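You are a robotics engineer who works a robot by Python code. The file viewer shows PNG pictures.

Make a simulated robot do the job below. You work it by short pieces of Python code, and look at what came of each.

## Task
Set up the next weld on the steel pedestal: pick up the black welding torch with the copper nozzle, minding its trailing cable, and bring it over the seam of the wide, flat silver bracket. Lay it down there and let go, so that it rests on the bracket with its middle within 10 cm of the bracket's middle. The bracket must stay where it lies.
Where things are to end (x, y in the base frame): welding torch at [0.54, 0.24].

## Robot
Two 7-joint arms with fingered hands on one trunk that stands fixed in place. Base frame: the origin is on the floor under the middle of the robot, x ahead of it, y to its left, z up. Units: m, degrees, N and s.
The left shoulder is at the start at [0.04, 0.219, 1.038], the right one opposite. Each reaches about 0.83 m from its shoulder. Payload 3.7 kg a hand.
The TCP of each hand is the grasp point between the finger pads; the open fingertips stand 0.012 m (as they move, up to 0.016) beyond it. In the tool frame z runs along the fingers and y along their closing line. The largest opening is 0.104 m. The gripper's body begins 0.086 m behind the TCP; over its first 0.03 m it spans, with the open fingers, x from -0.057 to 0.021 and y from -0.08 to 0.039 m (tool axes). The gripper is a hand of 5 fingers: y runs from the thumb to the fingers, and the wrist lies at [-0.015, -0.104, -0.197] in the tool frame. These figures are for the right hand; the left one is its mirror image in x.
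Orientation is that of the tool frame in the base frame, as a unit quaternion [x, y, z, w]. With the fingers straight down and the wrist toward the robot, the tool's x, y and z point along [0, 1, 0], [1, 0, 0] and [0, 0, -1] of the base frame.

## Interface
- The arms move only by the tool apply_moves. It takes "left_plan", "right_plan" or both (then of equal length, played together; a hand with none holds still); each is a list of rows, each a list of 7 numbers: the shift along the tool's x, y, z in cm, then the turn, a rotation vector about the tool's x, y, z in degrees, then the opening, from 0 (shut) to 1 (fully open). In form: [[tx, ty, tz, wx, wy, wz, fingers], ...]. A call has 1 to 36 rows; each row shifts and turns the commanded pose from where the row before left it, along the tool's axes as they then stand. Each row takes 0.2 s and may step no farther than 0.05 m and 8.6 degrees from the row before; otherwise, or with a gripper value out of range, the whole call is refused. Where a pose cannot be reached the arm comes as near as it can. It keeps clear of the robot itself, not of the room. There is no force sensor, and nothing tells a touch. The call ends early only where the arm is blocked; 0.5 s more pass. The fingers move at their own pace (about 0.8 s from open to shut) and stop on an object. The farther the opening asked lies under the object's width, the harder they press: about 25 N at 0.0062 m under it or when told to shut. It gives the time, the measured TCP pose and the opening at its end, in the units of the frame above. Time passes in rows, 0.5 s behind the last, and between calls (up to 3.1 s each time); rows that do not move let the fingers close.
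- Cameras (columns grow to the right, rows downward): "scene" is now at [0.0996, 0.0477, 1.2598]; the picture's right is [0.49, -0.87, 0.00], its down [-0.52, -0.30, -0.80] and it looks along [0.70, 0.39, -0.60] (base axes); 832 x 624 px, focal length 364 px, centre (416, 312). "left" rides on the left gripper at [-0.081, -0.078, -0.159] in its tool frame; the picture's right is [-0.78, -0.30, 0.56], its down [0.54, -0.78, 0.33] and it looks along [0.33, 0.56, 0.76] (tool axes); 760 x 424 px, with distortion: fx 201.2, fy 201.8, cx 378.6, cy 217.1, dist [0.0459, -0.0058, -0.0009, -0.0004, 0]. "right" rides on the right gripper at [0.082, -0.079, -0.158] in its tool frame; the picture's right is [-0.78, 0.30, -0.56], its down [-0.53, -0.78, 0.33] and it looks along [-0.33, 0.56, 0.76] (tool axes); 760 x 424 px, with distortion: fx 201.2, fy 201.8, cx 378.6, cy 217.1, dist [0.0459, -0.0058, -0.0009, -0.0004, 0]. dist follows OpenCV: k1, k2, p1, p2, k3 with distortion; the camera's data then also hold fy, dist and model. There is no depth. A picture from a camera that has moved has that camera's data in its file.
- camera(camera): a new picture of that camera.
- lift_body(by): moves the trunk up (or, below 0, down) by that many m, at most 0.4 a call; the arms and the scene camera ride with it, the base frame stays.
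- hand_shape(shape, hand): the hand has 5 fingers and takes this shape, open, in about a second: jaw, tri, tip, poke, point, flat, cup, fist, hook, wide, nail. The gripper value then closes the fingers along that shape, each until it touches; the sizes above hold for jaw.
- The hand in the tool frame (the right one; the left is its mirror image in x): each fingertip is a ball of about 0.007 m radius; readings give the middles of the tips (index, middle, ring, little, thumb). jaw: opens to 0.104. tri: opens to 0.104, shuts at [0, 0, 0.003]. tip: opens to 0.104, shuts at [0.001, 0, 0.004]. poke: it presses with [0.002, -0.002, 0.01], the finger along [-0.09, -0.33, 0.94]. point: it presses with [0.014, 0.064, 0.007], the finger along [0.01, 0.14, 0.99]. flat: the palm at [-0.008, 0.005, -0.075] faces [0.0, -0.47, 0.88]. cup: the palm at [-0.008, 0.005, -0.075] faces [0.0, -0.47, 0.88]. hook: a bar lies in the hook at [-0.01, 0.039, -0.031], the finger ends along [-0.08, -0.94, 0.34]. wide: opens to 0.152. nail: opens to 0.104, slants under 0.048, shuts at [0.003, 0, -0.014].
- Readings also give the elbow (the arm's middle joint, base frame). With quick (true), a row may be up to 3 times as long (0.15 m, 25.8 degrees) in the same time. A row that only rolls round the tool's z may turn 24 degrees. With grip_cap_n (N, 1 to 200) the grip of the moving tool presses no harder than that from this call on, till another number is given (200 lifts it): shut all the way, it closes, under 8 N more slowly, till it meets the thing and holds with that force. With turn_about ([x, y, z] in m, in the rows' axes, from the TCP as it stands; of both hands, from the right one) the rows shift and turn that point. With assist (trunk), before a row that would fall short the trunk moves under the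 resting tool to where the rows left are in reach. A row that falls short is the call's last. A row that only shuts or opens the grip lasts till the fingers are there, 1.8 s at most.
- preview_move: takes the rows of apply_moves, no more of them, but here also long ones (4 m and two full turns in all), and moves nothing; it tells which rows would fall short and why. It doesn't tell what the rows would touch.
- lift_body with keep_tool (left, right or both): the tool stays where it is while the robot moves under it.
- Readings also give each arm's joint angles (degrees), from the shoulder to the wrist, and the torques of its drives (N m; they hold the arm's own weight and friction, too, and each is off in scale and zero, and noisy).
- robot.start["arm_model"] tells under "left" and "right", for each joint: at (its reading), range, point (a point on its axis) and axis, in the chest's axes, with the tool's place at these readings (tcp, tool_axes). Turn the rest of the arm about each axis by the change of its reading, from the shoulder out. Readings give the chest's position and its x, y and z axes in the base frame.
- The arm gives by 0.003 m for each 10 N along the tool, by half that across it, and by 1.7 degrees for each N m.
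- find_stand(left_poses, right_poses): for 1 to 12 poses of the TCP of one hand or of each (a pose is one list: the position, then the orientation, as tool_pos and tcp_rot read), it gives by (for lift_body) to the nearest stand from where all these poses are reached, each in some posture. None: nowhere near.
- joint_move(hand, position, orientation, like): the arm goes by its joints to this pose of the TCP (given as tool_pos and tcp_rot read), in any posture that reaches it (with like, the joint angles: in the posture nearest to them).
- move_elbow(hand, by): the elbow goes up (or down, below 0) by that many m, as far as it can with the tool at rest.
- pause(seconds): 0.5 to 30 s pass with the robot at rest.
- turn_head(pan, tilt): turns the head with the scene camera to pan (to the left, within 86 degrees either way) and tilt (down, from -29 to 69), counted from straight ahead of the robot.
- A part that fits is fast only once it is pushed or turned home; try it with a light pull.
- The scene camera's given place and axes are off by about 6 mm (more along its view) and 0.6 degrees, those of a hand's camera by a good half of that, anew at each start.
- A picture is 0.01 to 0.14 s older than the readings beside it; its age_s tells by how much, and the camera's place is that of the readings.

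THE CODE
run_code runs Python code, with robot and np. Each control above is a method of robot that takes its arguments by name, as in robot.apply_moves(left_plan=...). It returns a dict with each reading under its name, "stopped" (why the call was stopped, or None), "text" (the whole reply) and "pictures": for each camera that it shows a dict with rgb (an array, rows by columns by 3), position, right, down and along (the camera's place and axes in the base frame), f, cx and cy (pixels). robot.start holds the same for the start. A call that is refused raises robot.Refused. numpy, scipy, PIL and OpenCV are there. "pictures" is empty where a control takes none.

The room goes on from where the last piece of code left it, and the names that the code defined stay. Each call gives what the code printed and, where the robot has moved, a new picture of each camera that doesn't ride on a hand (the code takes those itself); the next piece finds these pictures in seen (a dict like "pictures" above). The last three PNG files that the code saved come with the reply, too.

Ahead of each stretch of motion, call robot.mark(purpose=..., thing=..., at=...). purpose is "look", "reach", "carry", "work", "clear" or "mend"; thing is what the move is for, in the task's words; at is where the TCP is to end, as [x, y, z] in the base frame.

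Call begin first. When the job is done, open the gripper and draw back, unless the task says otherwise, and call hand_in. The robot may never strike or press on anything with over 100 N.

Request:
begin()

```text
The code runs in /workdir/runs/start0.
time_s: 0.0
left_tool_pos: [0.2754, 0.4268, 0.9162]
left_tcp_rot: [0.707, 0.707, 0.0, 0.001]
left_grip_width: 0.1034
left_shape: jaw
left_fingertips: [[-0.0059, 0.058, 0.0032], [0.0113, 0.0593, 0.0034], [0.0277, 0.0602, 0.0], [0.0426, 0.0573, -0.0197], [0.0003, -0.059, 0.0016]]
left_joint angles: [-36.9, 60.1, 75.5, 135.7, 84.1, -95.4, 16.5]
left_joint torques: [1.23, 11.92, 5.64, -0.17, -0.17, 0.6, 0.06]
left_elbow: [-0.0402, 0.5058, 0.9244]
right_tool_pos: [0.293, 0.0232, 0.9807]
right_tcp_rot: [0.707, 0.707, -0.001, 0.0]
right_grip_width: 0.1034
right_shape: jaw
right_fingertips: [[0.0057, 0.0586, 0.0027], [-0.0113, 0.0592, 0.0037], [-0.028, 0.0588, 0.0003], [-0.0432, 0.0567, -0.0191], [-0.0002, -0.0588, 0.0025]]
right_joint angles: [118.3, 10.6, -78.4, 127.9, 89.3, -103.1, 116.4]
right_joint torques: [11.39, 1.27, 5.37, -3.41, -0.83, -0.3, -0.03]
right_elbow: [0.3152, -0.2594, 1.1899]
trunk travel left (down, up): [-0.275, 0.196]
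chest position: [-0.0004, 0.0004, 1.0378]
chest axes: [[1.0, 0.0002, 0.0002], [-0.0002, 1.0, -0.002], [-0.0002, 0.002, 1.0]]
head pan, tilt: [29.5, 36.8]
at 0 s; pictures: scene
```

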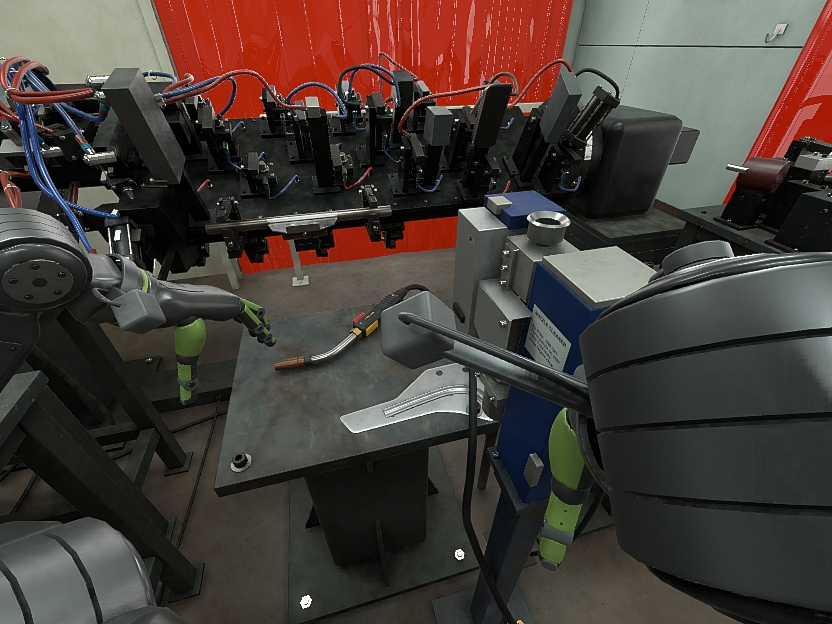

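```python
from PIL import Image
import json
print(robot.start.keys())
print(robot.start['arm_model'])
P={}
for c in ['scene','left','right']:
    r=robot.camera(camera=c)
    p=r['pictures'][c]; P[c]=p
    print(c,{k:v for k,v in p.items() if k!='rgb'})
    im=Image.fromarray(p['rgb'])
    im.save(f'{c}0.png')
Image.fromarray(P['scene']['rgb']).crop((200,240,560,520)).resize((1440,1120),Image.LANCZOS).save('scene0c.png')
for c in ['left','right']:
    Image.fromarray(P[c]['rgb']).resize((1520,848),Image.LANCZOS).save(f'{c}0b.png')
```

```text
dict_keys(['stopped', 'text', 'time_s', 'left_tool_pos', 'left_tcp_rot', 'left_grip_width', 'left_shape', 'left_fingertips', 'left_joint angles', 'left_joint torques', 'left_elbow', 'right_tool_pos', 'right_tcp_rot', 'right_grip_width', 'right_shape', 'right_fingertips', 'right_joint angles', 'right_joint torques', 'right_elbow', 'trunk travel left (down, up)', 'chest position', 'chest axes', 'head pan, tilt', 'pictures', 'arm_model'])
{'left': {'at': [-36.88, 60.12, 75.53, 135.67, 84.12, -95.4, 16.47], 'range': [[-66.0, 170.0], [-23.0, 147.0], [-147.0, 147.0], [2.0, 144.0], [-164.0, 164.0], [-115.0, 115.0], [-172.0, 172.0]], 'point': [[0.0402, 0.1486, 0.0009], [0.0402, 0.2171, 0.001], [0.0117, 0.2997, -0.0367], [-0.0406, 0.502, -0.1144], [0.0314, 0.4943, -0.0517], [0.172, 0.4377, 0.0775], [0.2051, 0.4378, 0.0336]], 'axis': [[0.0, -1.0, -0.002], [0.7997, 0.0012, -0.6004], [0.2991, -0.8678, 0.3967], [0.6443, -0.123, -0.7548], [-0.7058, 0.2845, -0.6488], [-0.2269, -0.9584, -0.1733], [-0.6017, -0.002, 0.7987]], 'slides': [False, False, False, False, False, False, False], 'tcp': [0.2764, 0.4232, -0.1198], 'tool_axes': [[0.0005, 1.0, 0.0029], [1.0, -0.0005, -0.0001], [-0.0001, 0.0029, -1.0]]}, 'right': {'at': [118.27, 10.57, -78.37, 127.9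, 89.26, -103.09, 116.39], 'range': [[-66.0, 170.0], [-23.0, 147.0], [-147.0, 147.0], [2.0, 144.0], [-164.0, 164.0], [-115.0, 115.0], [-172.0, 172.0]], 'point': [[0.0402, -0.1527, 0.0003], [0.0402, -0.2212, 0.0001], [0.1226, -0.2388, 0.0444], [0.3161, -0.2605, 0.1529], [0.2854, -0.1698, 0.1563], [0.1893, 0.004, 0.141], [0.2224, 0.0041, 0.0971]], 'axis': [[0.0, -1.0, -0.002], [0.4734, 0.0018, -0.8809], [0.8659, -0.1844, 0.465], [-0.4962, -0.1999, 0.8449], [-0.4824, 0.8726, -0.0769], [0.7154, 0.4431, 0.5403], [0.6016, 0.0027, -0.7988]], 'slides': [False, False, False, False, False, False, False], 'tcp': [0.2937, 0.0196, -0.0562], 'tool_axes': [[-0.0003, 1.0, 0.0031], [1.0, 0.0003, -0.0003], [-0.0003, 0.0031, -1.0]]}}
scene {'position': array([0.0996, 0.0477, 1.2598]), 'right': array([ 0.493 , -0.87  ,  0.0018]), 'down': array([-0.5213, -0.2971, -0.8   ]), 'along': array([ 0.6966,  0.3934, -0.6   ]), 'f': 364.4, 'cx': 416.0, 'cy': 312.0, 'age_s': 0.038}
left {'position': array([0.1983, 0.3461, 1.0738]), 'right': array([-0.2951, -0.7769, -0.5561]), 'down': array([-0.7768,  0.534 , -0.334 ]), 'along': array([ 0.5565,  0.3334, -0.7611]), 'f': 201.2, 'cx': 378.6, 'cy': 217.1, 'fy': 201.8, 'dist': array([ 0.0459, -0.0058, -0.0009, -0.0004,  0.    ]), 'model': 'radial', 'age_s': 0.042}
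right {'position': array([0.2147, 0.1057, 1.1379]), 'right': array([ 0.2963, -0.775 ,  0.5582]), 'down': array([-0.777 , -0.5354, -0.3311]), 'along': array([ 0.5554, -0.3357, -0.7608]), 'f': 201.2, 'cx': 378.6, 'cy': 217.1, 'fy': 201.8, 'dist': array([ 0.0459, -0.0058, -0.0009, -0.0004,  0.    ]), 'model': 'radial', 'age_s': 0.03}
at 0 s; pictures: scene0c.png, left0b.png, right0b.png
```

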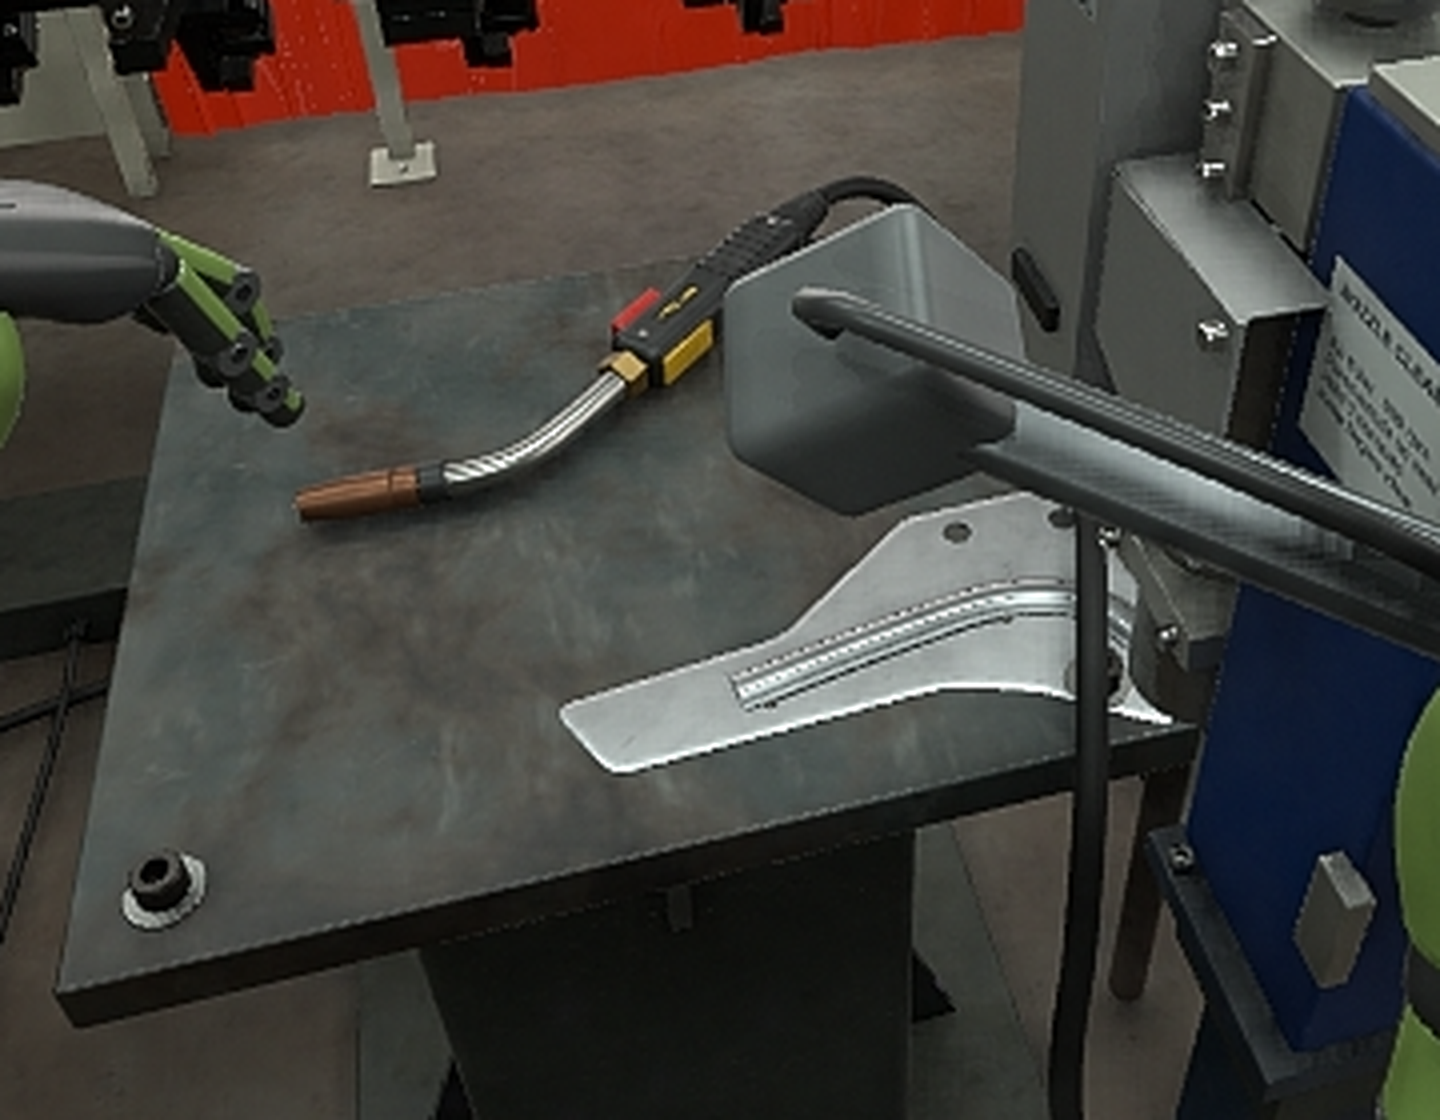

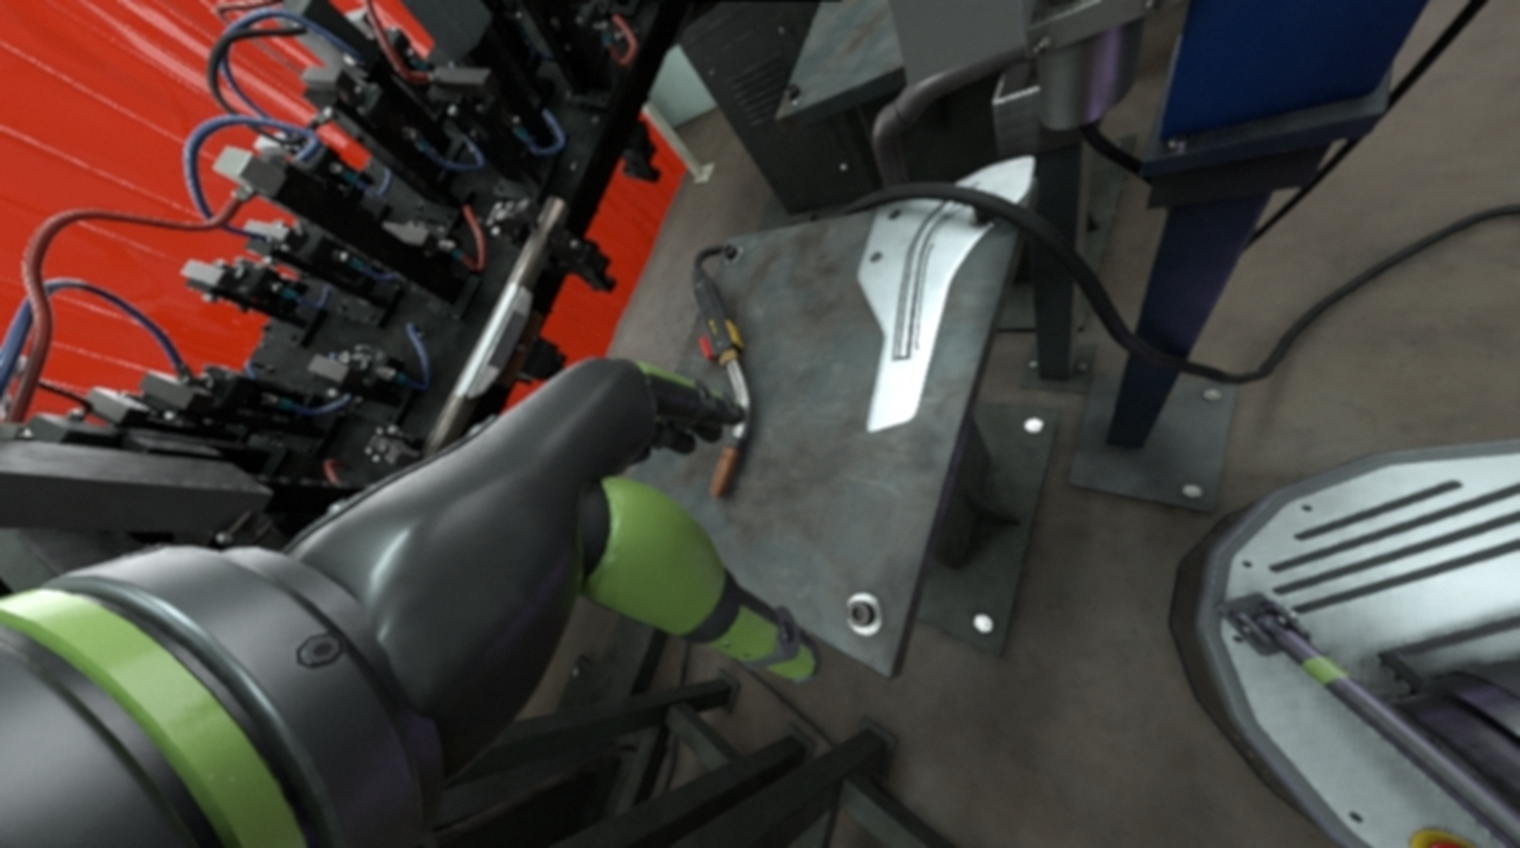

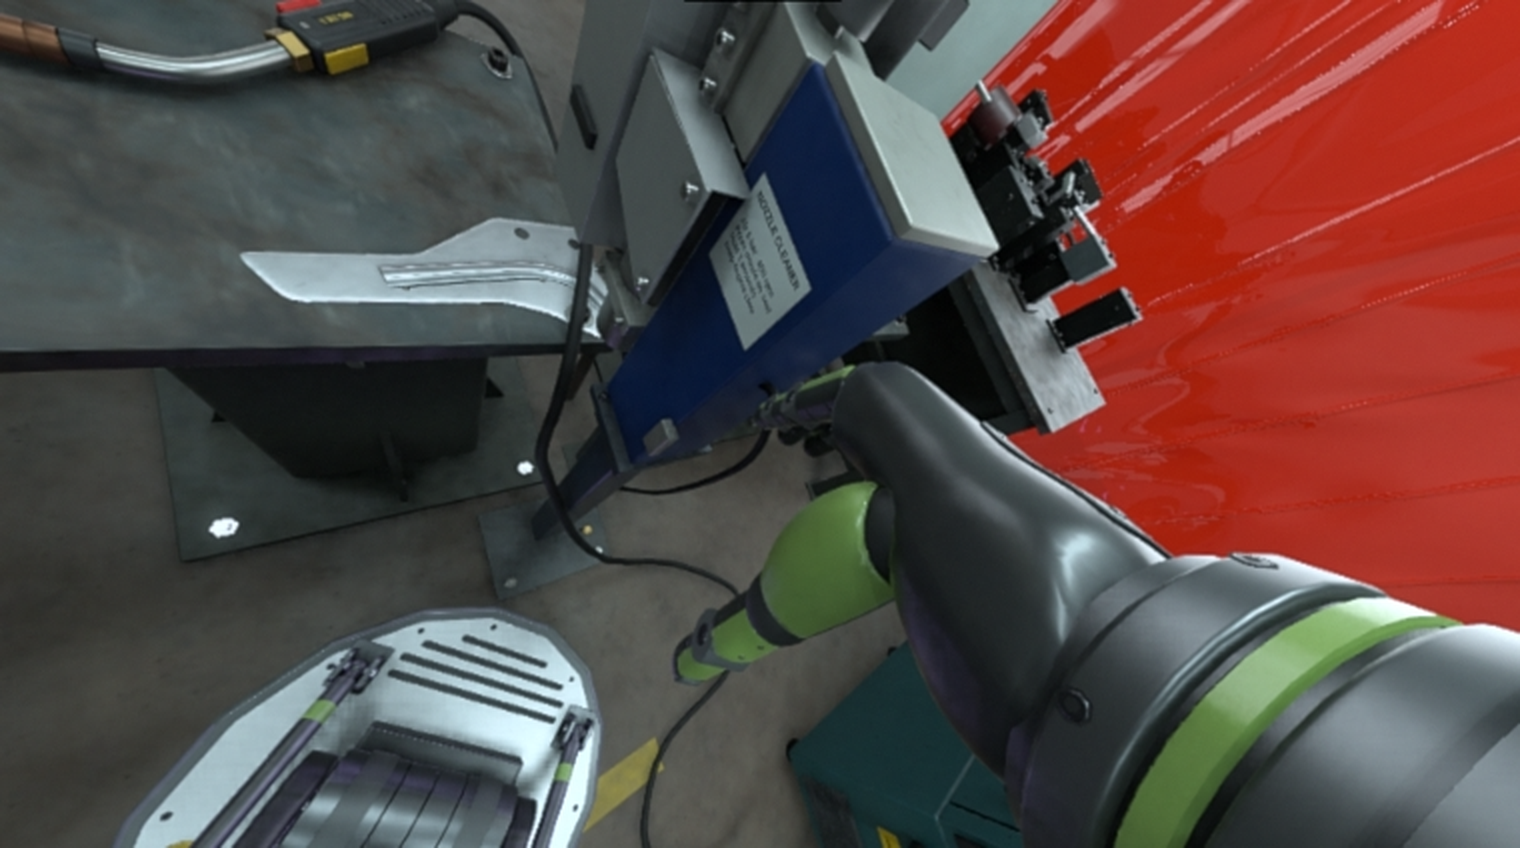

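```python
import cv2
from scipy.spatial.transform import Rotation as Rot
def ray(p,u,v):
    if 'dist' in p and p['dist'] is not None:
        K=np.array([[p['f'],0,p['cx']],[0,p.get('fy',p['f']),p['cy']],[0,0,1]])
        x,y=cv2.undistortPointsIter(np.array([[[u,v]]],float),K,np.array(p['dist']),None,None,(3,100,1e-9))[0,0]
    else:
        x,y=(u-p['cx'])/p['f'],(v-p['cy'])/p['f']
    d=np.array(p['along'])+x*np.array(p['right'])+y*np.array(p['down'])
    return np.array(p['position']),d/np.linalg.norm(d)
def proj(p,X):
    X=np.atleast_2d(X)-p['position']
    c=np.stack([X@p['right'],X@p['down'],X@p['along']],1)
    K=np.array([[p['f'],0,p['cx']],[0,p.get('fy',p['f']),p['cy']],[0,0,1]])
    d=np.array(p.get('dist',np.zeros(5)),float)
    return cv2.projectPoints(c,np.zeros(3),np.zeros(3),K,d)[0][:,0]
def tri(obs):
    A=np.zeros((3,3));b=np.zeros(3);rs=[]
    for p,u,v in obs:
        o,d=ray(p,u,v);M=np.eye(3)-np.outer(d,d);A+=M;b+=M@o;rs.append((o,M))
    X=np.linalg.solve(A,b)
    return X.round(4),[round(float(np.linalg.norm(M@(X-o))),4) for o,M in rs]
def onz(p,u,v,z):
    o,d=ray(p,u,v);return (o+d*(z-o[2])/d[2]).round(4)
S=lambda u,v:(P['scene'],200+(u+.5)/4-.5,240+(v+.5)/4-.5)
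L=lambda u,v:(P['left'],(u+.5)/2-.5,(v+.5)/2-.5)
R=lambda u,v:(P['right'],(u+.5)/2-.5,(v+.5)/2-.5)
print('brk c1',tri([S(560,712),L(868,431),R(241,254)]))
print('brk c2',tri([S(615,772),L(913,421),R(297,301)]))
print('hole',tri([S(957,532),L(876,257),R(521,233)]))
print('hole2',tri([S(1062,518),L(894,215),R(574,243)]))
print('table corner',tri([S(57,990),L(890,676)]))
print('bolt',tri([S(158,870),L(862,612)]))
print('bolt far',tri([L(731,252),R(498,58)]))
print('tip',tri([S(298,507),L(716,493)]))
print('noz base',tri([S(417,486),L(731,449),R(58,44)]))
print('brass',tri([S(625,372),L(728,355),R(292,50)]))
print('yellow',tri([S(690,350),L(735,335),R(347,57)]))
print('red',tri([S(636,310),L(706,347),R(297,5)]))
print('handle end',tri([S(822,198),L(700,278),R(455,8)]))
for c,box in [('left',(320,80,560,280)),('right',(0,0,340,200))]:
    im=Image.fromarray(P[c]['rgb']).crop(box); im.resize((im.width*5,im.height*5),Image.BICUBIC).save(f'{c}0c.png')
```

```text
brk c1 (array([0.4049, 0.3945, 0.6799]), [0.0061, 0.0028, 0.0061])
brk c2 (array([0.3937, 0.3523, 0.673 ]), [0.0049, 0.0011, 0.0043])
hole (array([0.5999, 0.2828, 0.6833]), [0.0084, 0.0033, 0.0089])
hole2 (array([0.6399, 0.2383, 0.6815]), [0.0082, 0.0032, 0.0088])
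table corner (array([0.2012, 0.4853, 0.6726]), [0.0014, 0.0014])
bolt (array([0.252 , 0.4788, 0.6921]), [0.0018, 0.0018])
bolt far (array([0.7879, 0.4383, 0.7044]), [0.0022, 0.0022])
tip (array([0.4449, 0.6022, 0.6804]), [0.0016, 0.0016])
noz base (array([0.4689, 0.5433, 0.7039]), [0.0081, 0.0057, 0.0075])
brass (array([0.5978, 0.4998, 0.7078]), [0.0075, 0.0073, 0.0088])
yellow (array([0.64  , 0.4861, 0.6977]), [0.0094, 0.0025, 0.0083])
red (array([0.6456, 0.5299, 0.7081]), [0.0094, 0.0039, 0.0086])
handle end (array([0.8478, 0.518 , 0.6758]), [0.0106, 0.0023, 0.0093])
at 0 s; pictures: left0c.png, right0c.png
```

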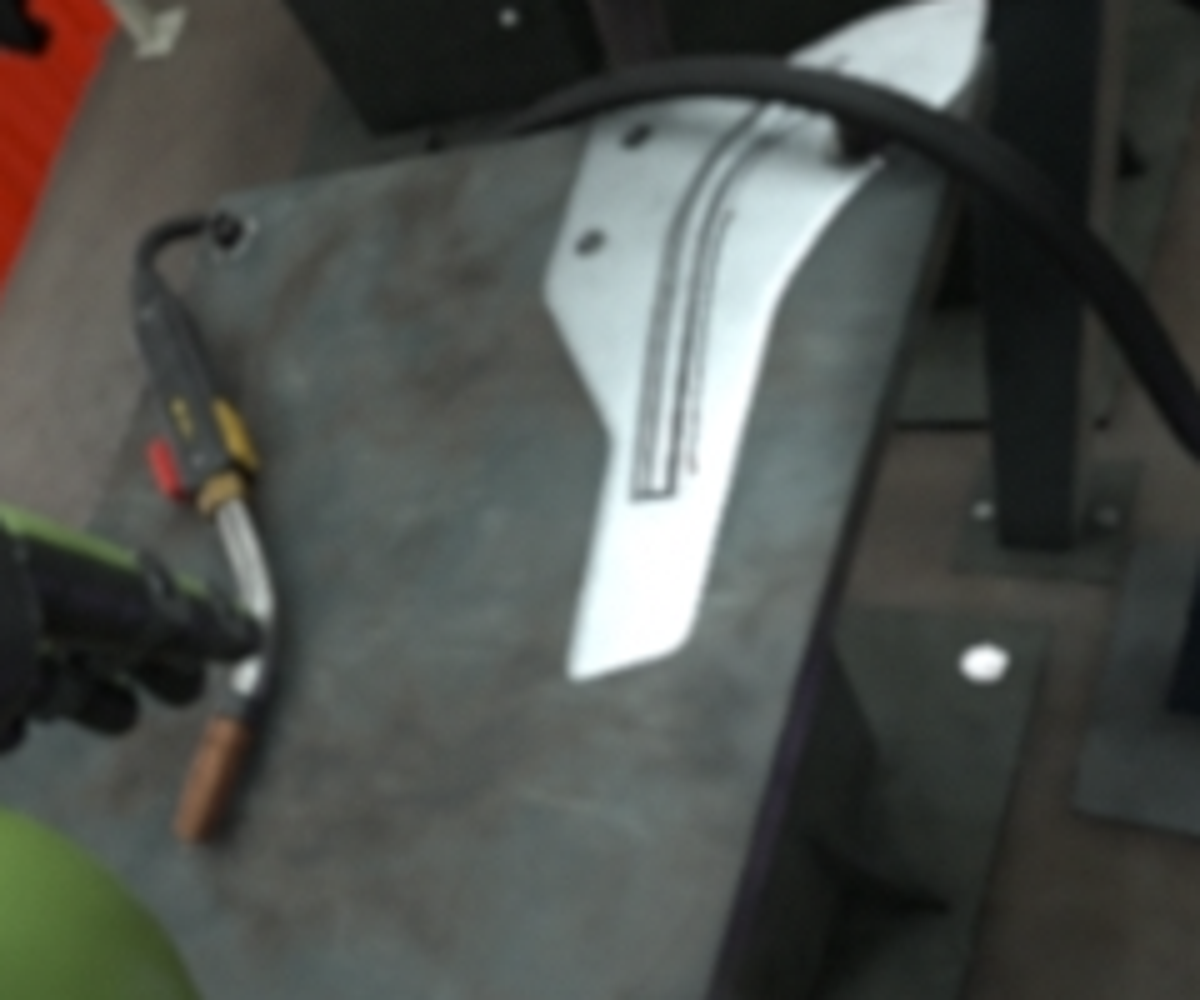

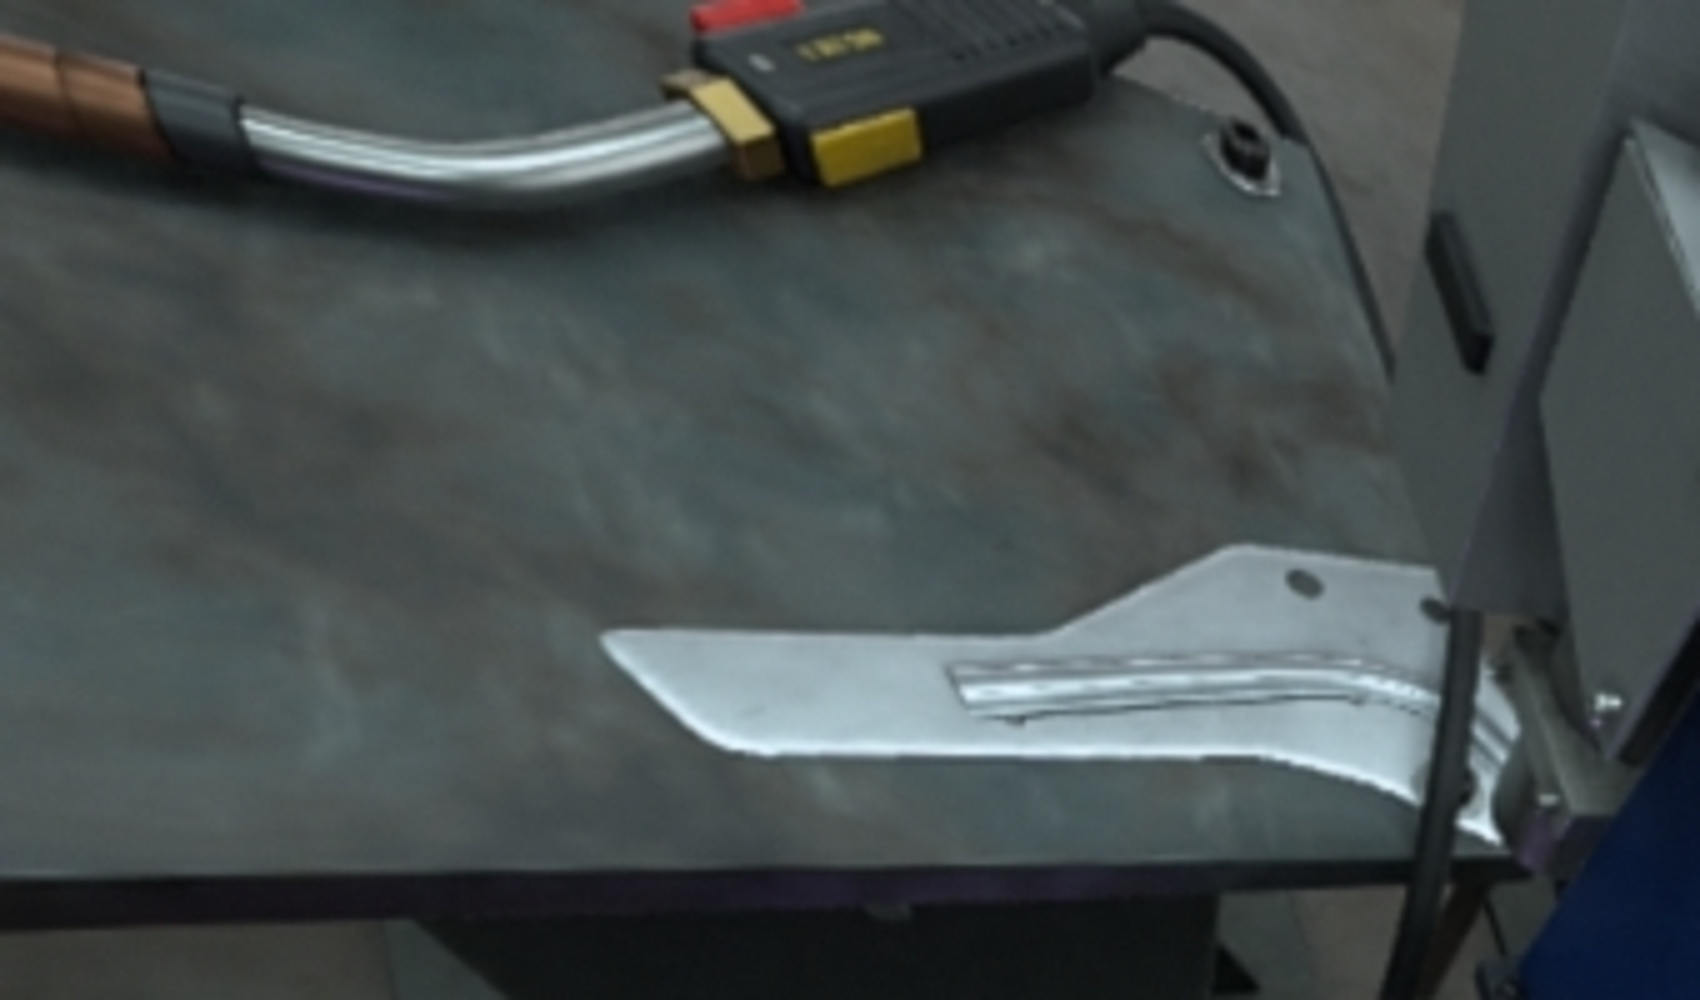

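```python
from PIL import ImageDraw
def ortho(p,z,x0=0.1,x1=1.0,y0=-0.1,y1=0.85,res=0.001,grid=True):
    xs=np.arange(x1,x0,-res);ys=np.arange(y1,y0,-res)
    X,Y=np.meshgrid(xs,ys,indexing='ij')
    pts=np.stack([X.ravel(),Y.ravel(),np.full(X.size,z)],1)
    c=(pts-p['position'])@np.stack([p['right'],p['down'],p['along']],1)
    x=c[:,0]/c[:,2];y=c[:,1]/c[:,2]
    if 'dist' in p:
        k1,k2,p1,p2,k3=p['dist'];r2=x*x+y*y;f=1+k1*r2+k2*r2**2
        x,y=np.where(r2<6,x*f+2*p1*x*y+p2*(r2+2*x*x),99),y*f+p1*(r2+2*y*y)+2*p2*x*y
    u=(x*p['f']+p['cx']);v=(y*p.get('fy',p['f'])+p['cy'])
    u[c[:,2]<=0]=-10
    im=cv2.remap(p['rgb'],u.reshape(X.shape).astype('f4'),v.reshape(X.shape).astype('f4'),cv2.INTER_CUBIC)
    im=Image.fromarray(im);d=ImageDraw.Draw(im)
    if grid:
        for gx in np.arange(np.ceil(x0*10)/10,x1,0.1):
            d.line([(0,(x1-gx)/res),(im.width,(x1-gx)/res)],fill=(0,255,255));d.text((2,(x1-gx)/res),f'x{gx:.1f}',fill=(255,255,0))
        for gy in np.arange(np.ceil(y0*10)/10,y1,0.1):
            d.line([((y1-gy)/res,0),((y1-gy)/res,im.height)],fill=(0,255,255));d.text(((y1-gy)/res+2,2),f'y{gy:.1f}',fill=(255,255,0))
    return im
for c in P: ortho(P[c],0.678).save(f'o_{c}.png')
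# cable
def curve(pts,f,n=30):
    pts=np.array(pts,float);out=[]
    for a,b in zip(pts[:-1],pts[1:]):
        for t in np.linspace(0,1,n,endpoint=False): out.append(f(*(a+(b-a)*t)))
    return out
cl=[(812,218),(850,208),(880,197),(920,190),(960,195),(1000,208),(1050,238),(1085,280),(1120,335),(1170,362),(1235,378),(1270,365),(1300,325),(1360,280),(1450,232),(1510,210)]
cr=curve([(585,247),(578,310),(560,390),(542,450),(550,490),(575,535),(605,560),(680,565),(735,590)],R)
for u,v in cl:
    best=min((tri([L(u,v),o]) for o in cr),key=lambda r:r[1][0])
    print(u,v,best, proj(P['scene'],best[0]).round())
```

```text
812 218 (array([0.7174, 0.2821, 0.6559]), [0.0524, 0.0524]) [[457. 350.]]
850 208 (array([0.6893, 0.2566, 0.6656]), [0.0297, 0.0297]) [[462. 357.]]
880 197 (array([0.6447, 0.2373, 0.6972]), [0.0161, 0.0161]) [[463. 362.]]
920 190 (array([0.5932, 0.2191, 0.7306]), [0.0001, 0.0001]) [[463. 370.]]
960 195 (array([0.5518, 0.1999, 0.7295]), [0.0004, 0.0004]) [[463. 387.]]
1000 208 (array([0.5182, 0.1827, 0.7165]), [0.0006, 0.0006]) [[464. 408.]]
1050 238 (array([0.4764, 0.1644, 0.6862]), [0.0003, 0.0003]) [[462. 439.]]
1085 280 (array([0.4493, 0.1506, 0.6334]), [0.0005, 0.0005]) [[461. 471.]]
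1120 335 (array([0.4164, 0.1343, 0.5493]), [0.0002, 0.0002]) [[459. 514.]]
1170 362 (array([0.3948, 0.0886, 0.4593]), [0.0004, 0.0004]) [[472. 558.]]
1235 378 (array([ 0.3884, -0.0136,  0.2882]), [0.0001, 0.0001]) [[509. 621.]]
1270 365 (array([ 0.3756, -0.0293,  0.3255]), [0.0001, 0.0001]) [[518. 628.]]
1300 325 (array([ 0.5132, -0.3104, -0.0746]), [0.0, 0.0]) [[613. 680.]]
1360 280 (array([0.3251, 0.0614, 0.6456]), [0.0, 0.0]) [[483. 566.]]
1450 232 (array([ 0.3817, -0.127 ,  0.4599]), [0.0, 0.0]) [[590. 639.]]
1510 210 (array([0.3021, 0.0483, 0.7125]), [0.0001, 0.0001]) [[492. 570.]]
at 0 s; pictures: o_scene.png, o_left.png, o_right.png
```

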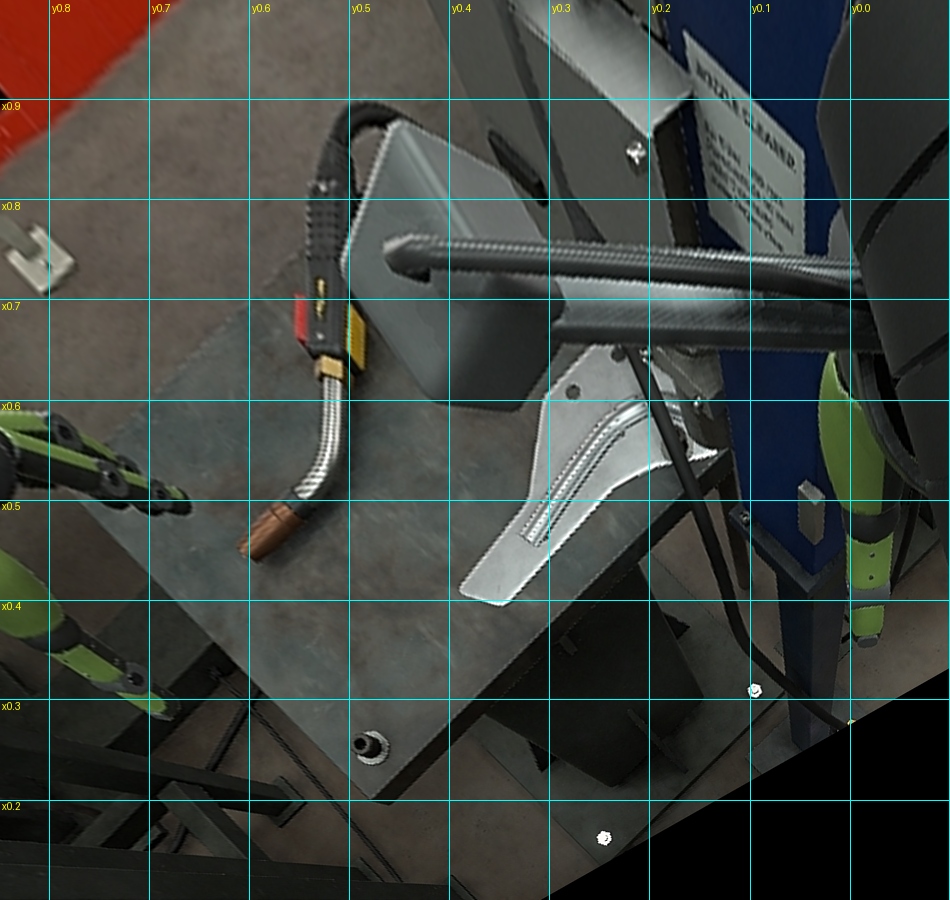

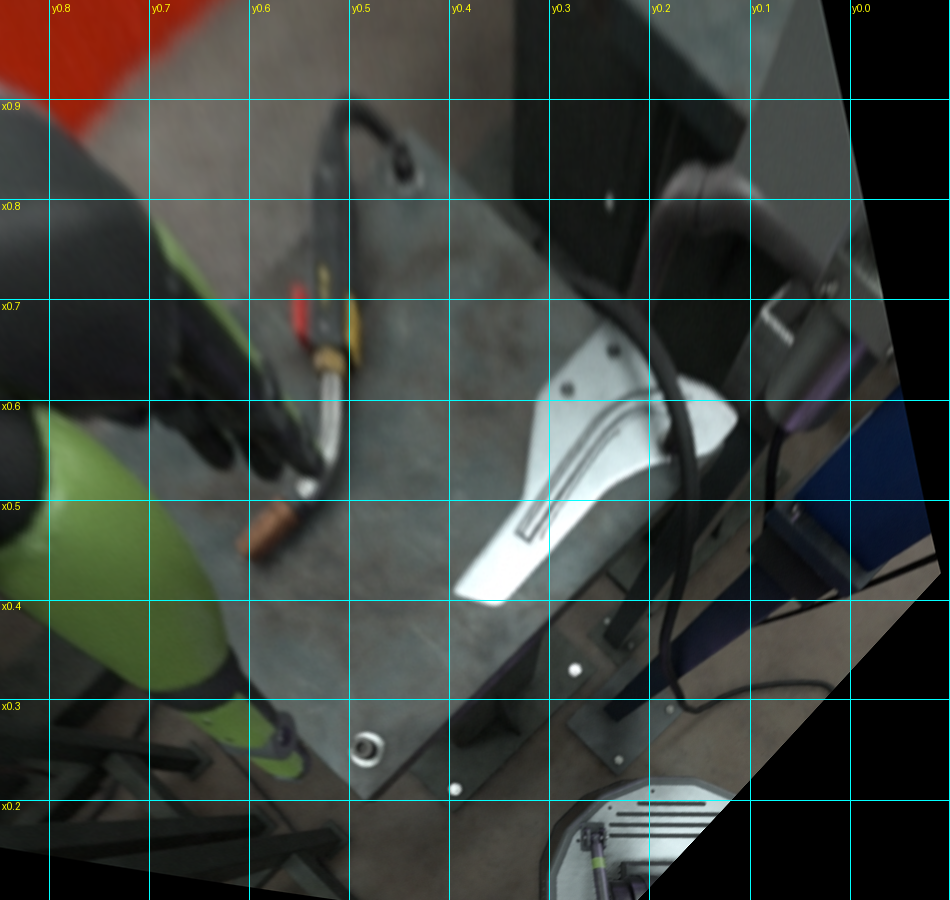

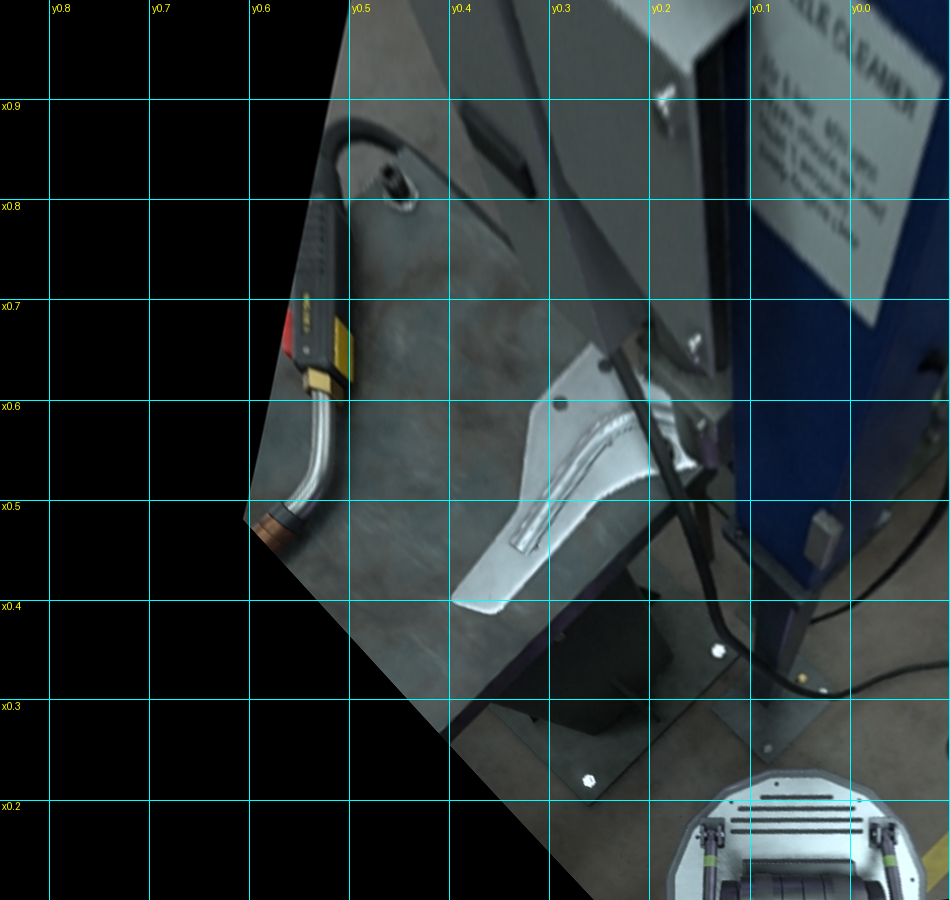

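```python
im=Image.fromarray(P['scene']['rgb']).crop((420,170,700,520)); im.resize((im.width*4,im.height*4),Image.BICUBIC).save('a.png')
im=Image.fromarray(P['right']['rgb']).crop((250,0,530,260)); im.resize((im.width*5,im.height*5),Image.BICUBIC).save('b.png')
im=Image.fromarray(P['left']['rgb']).crop((380,0,740,200)); im=im.point(lambda v:255*(v/255)**0.7); im.resize((im.width*4,im.height*4),Image.BICUBIC).save('c.png')
```

```text
at 0 s; pictures: a.png, b.png, c.png
```

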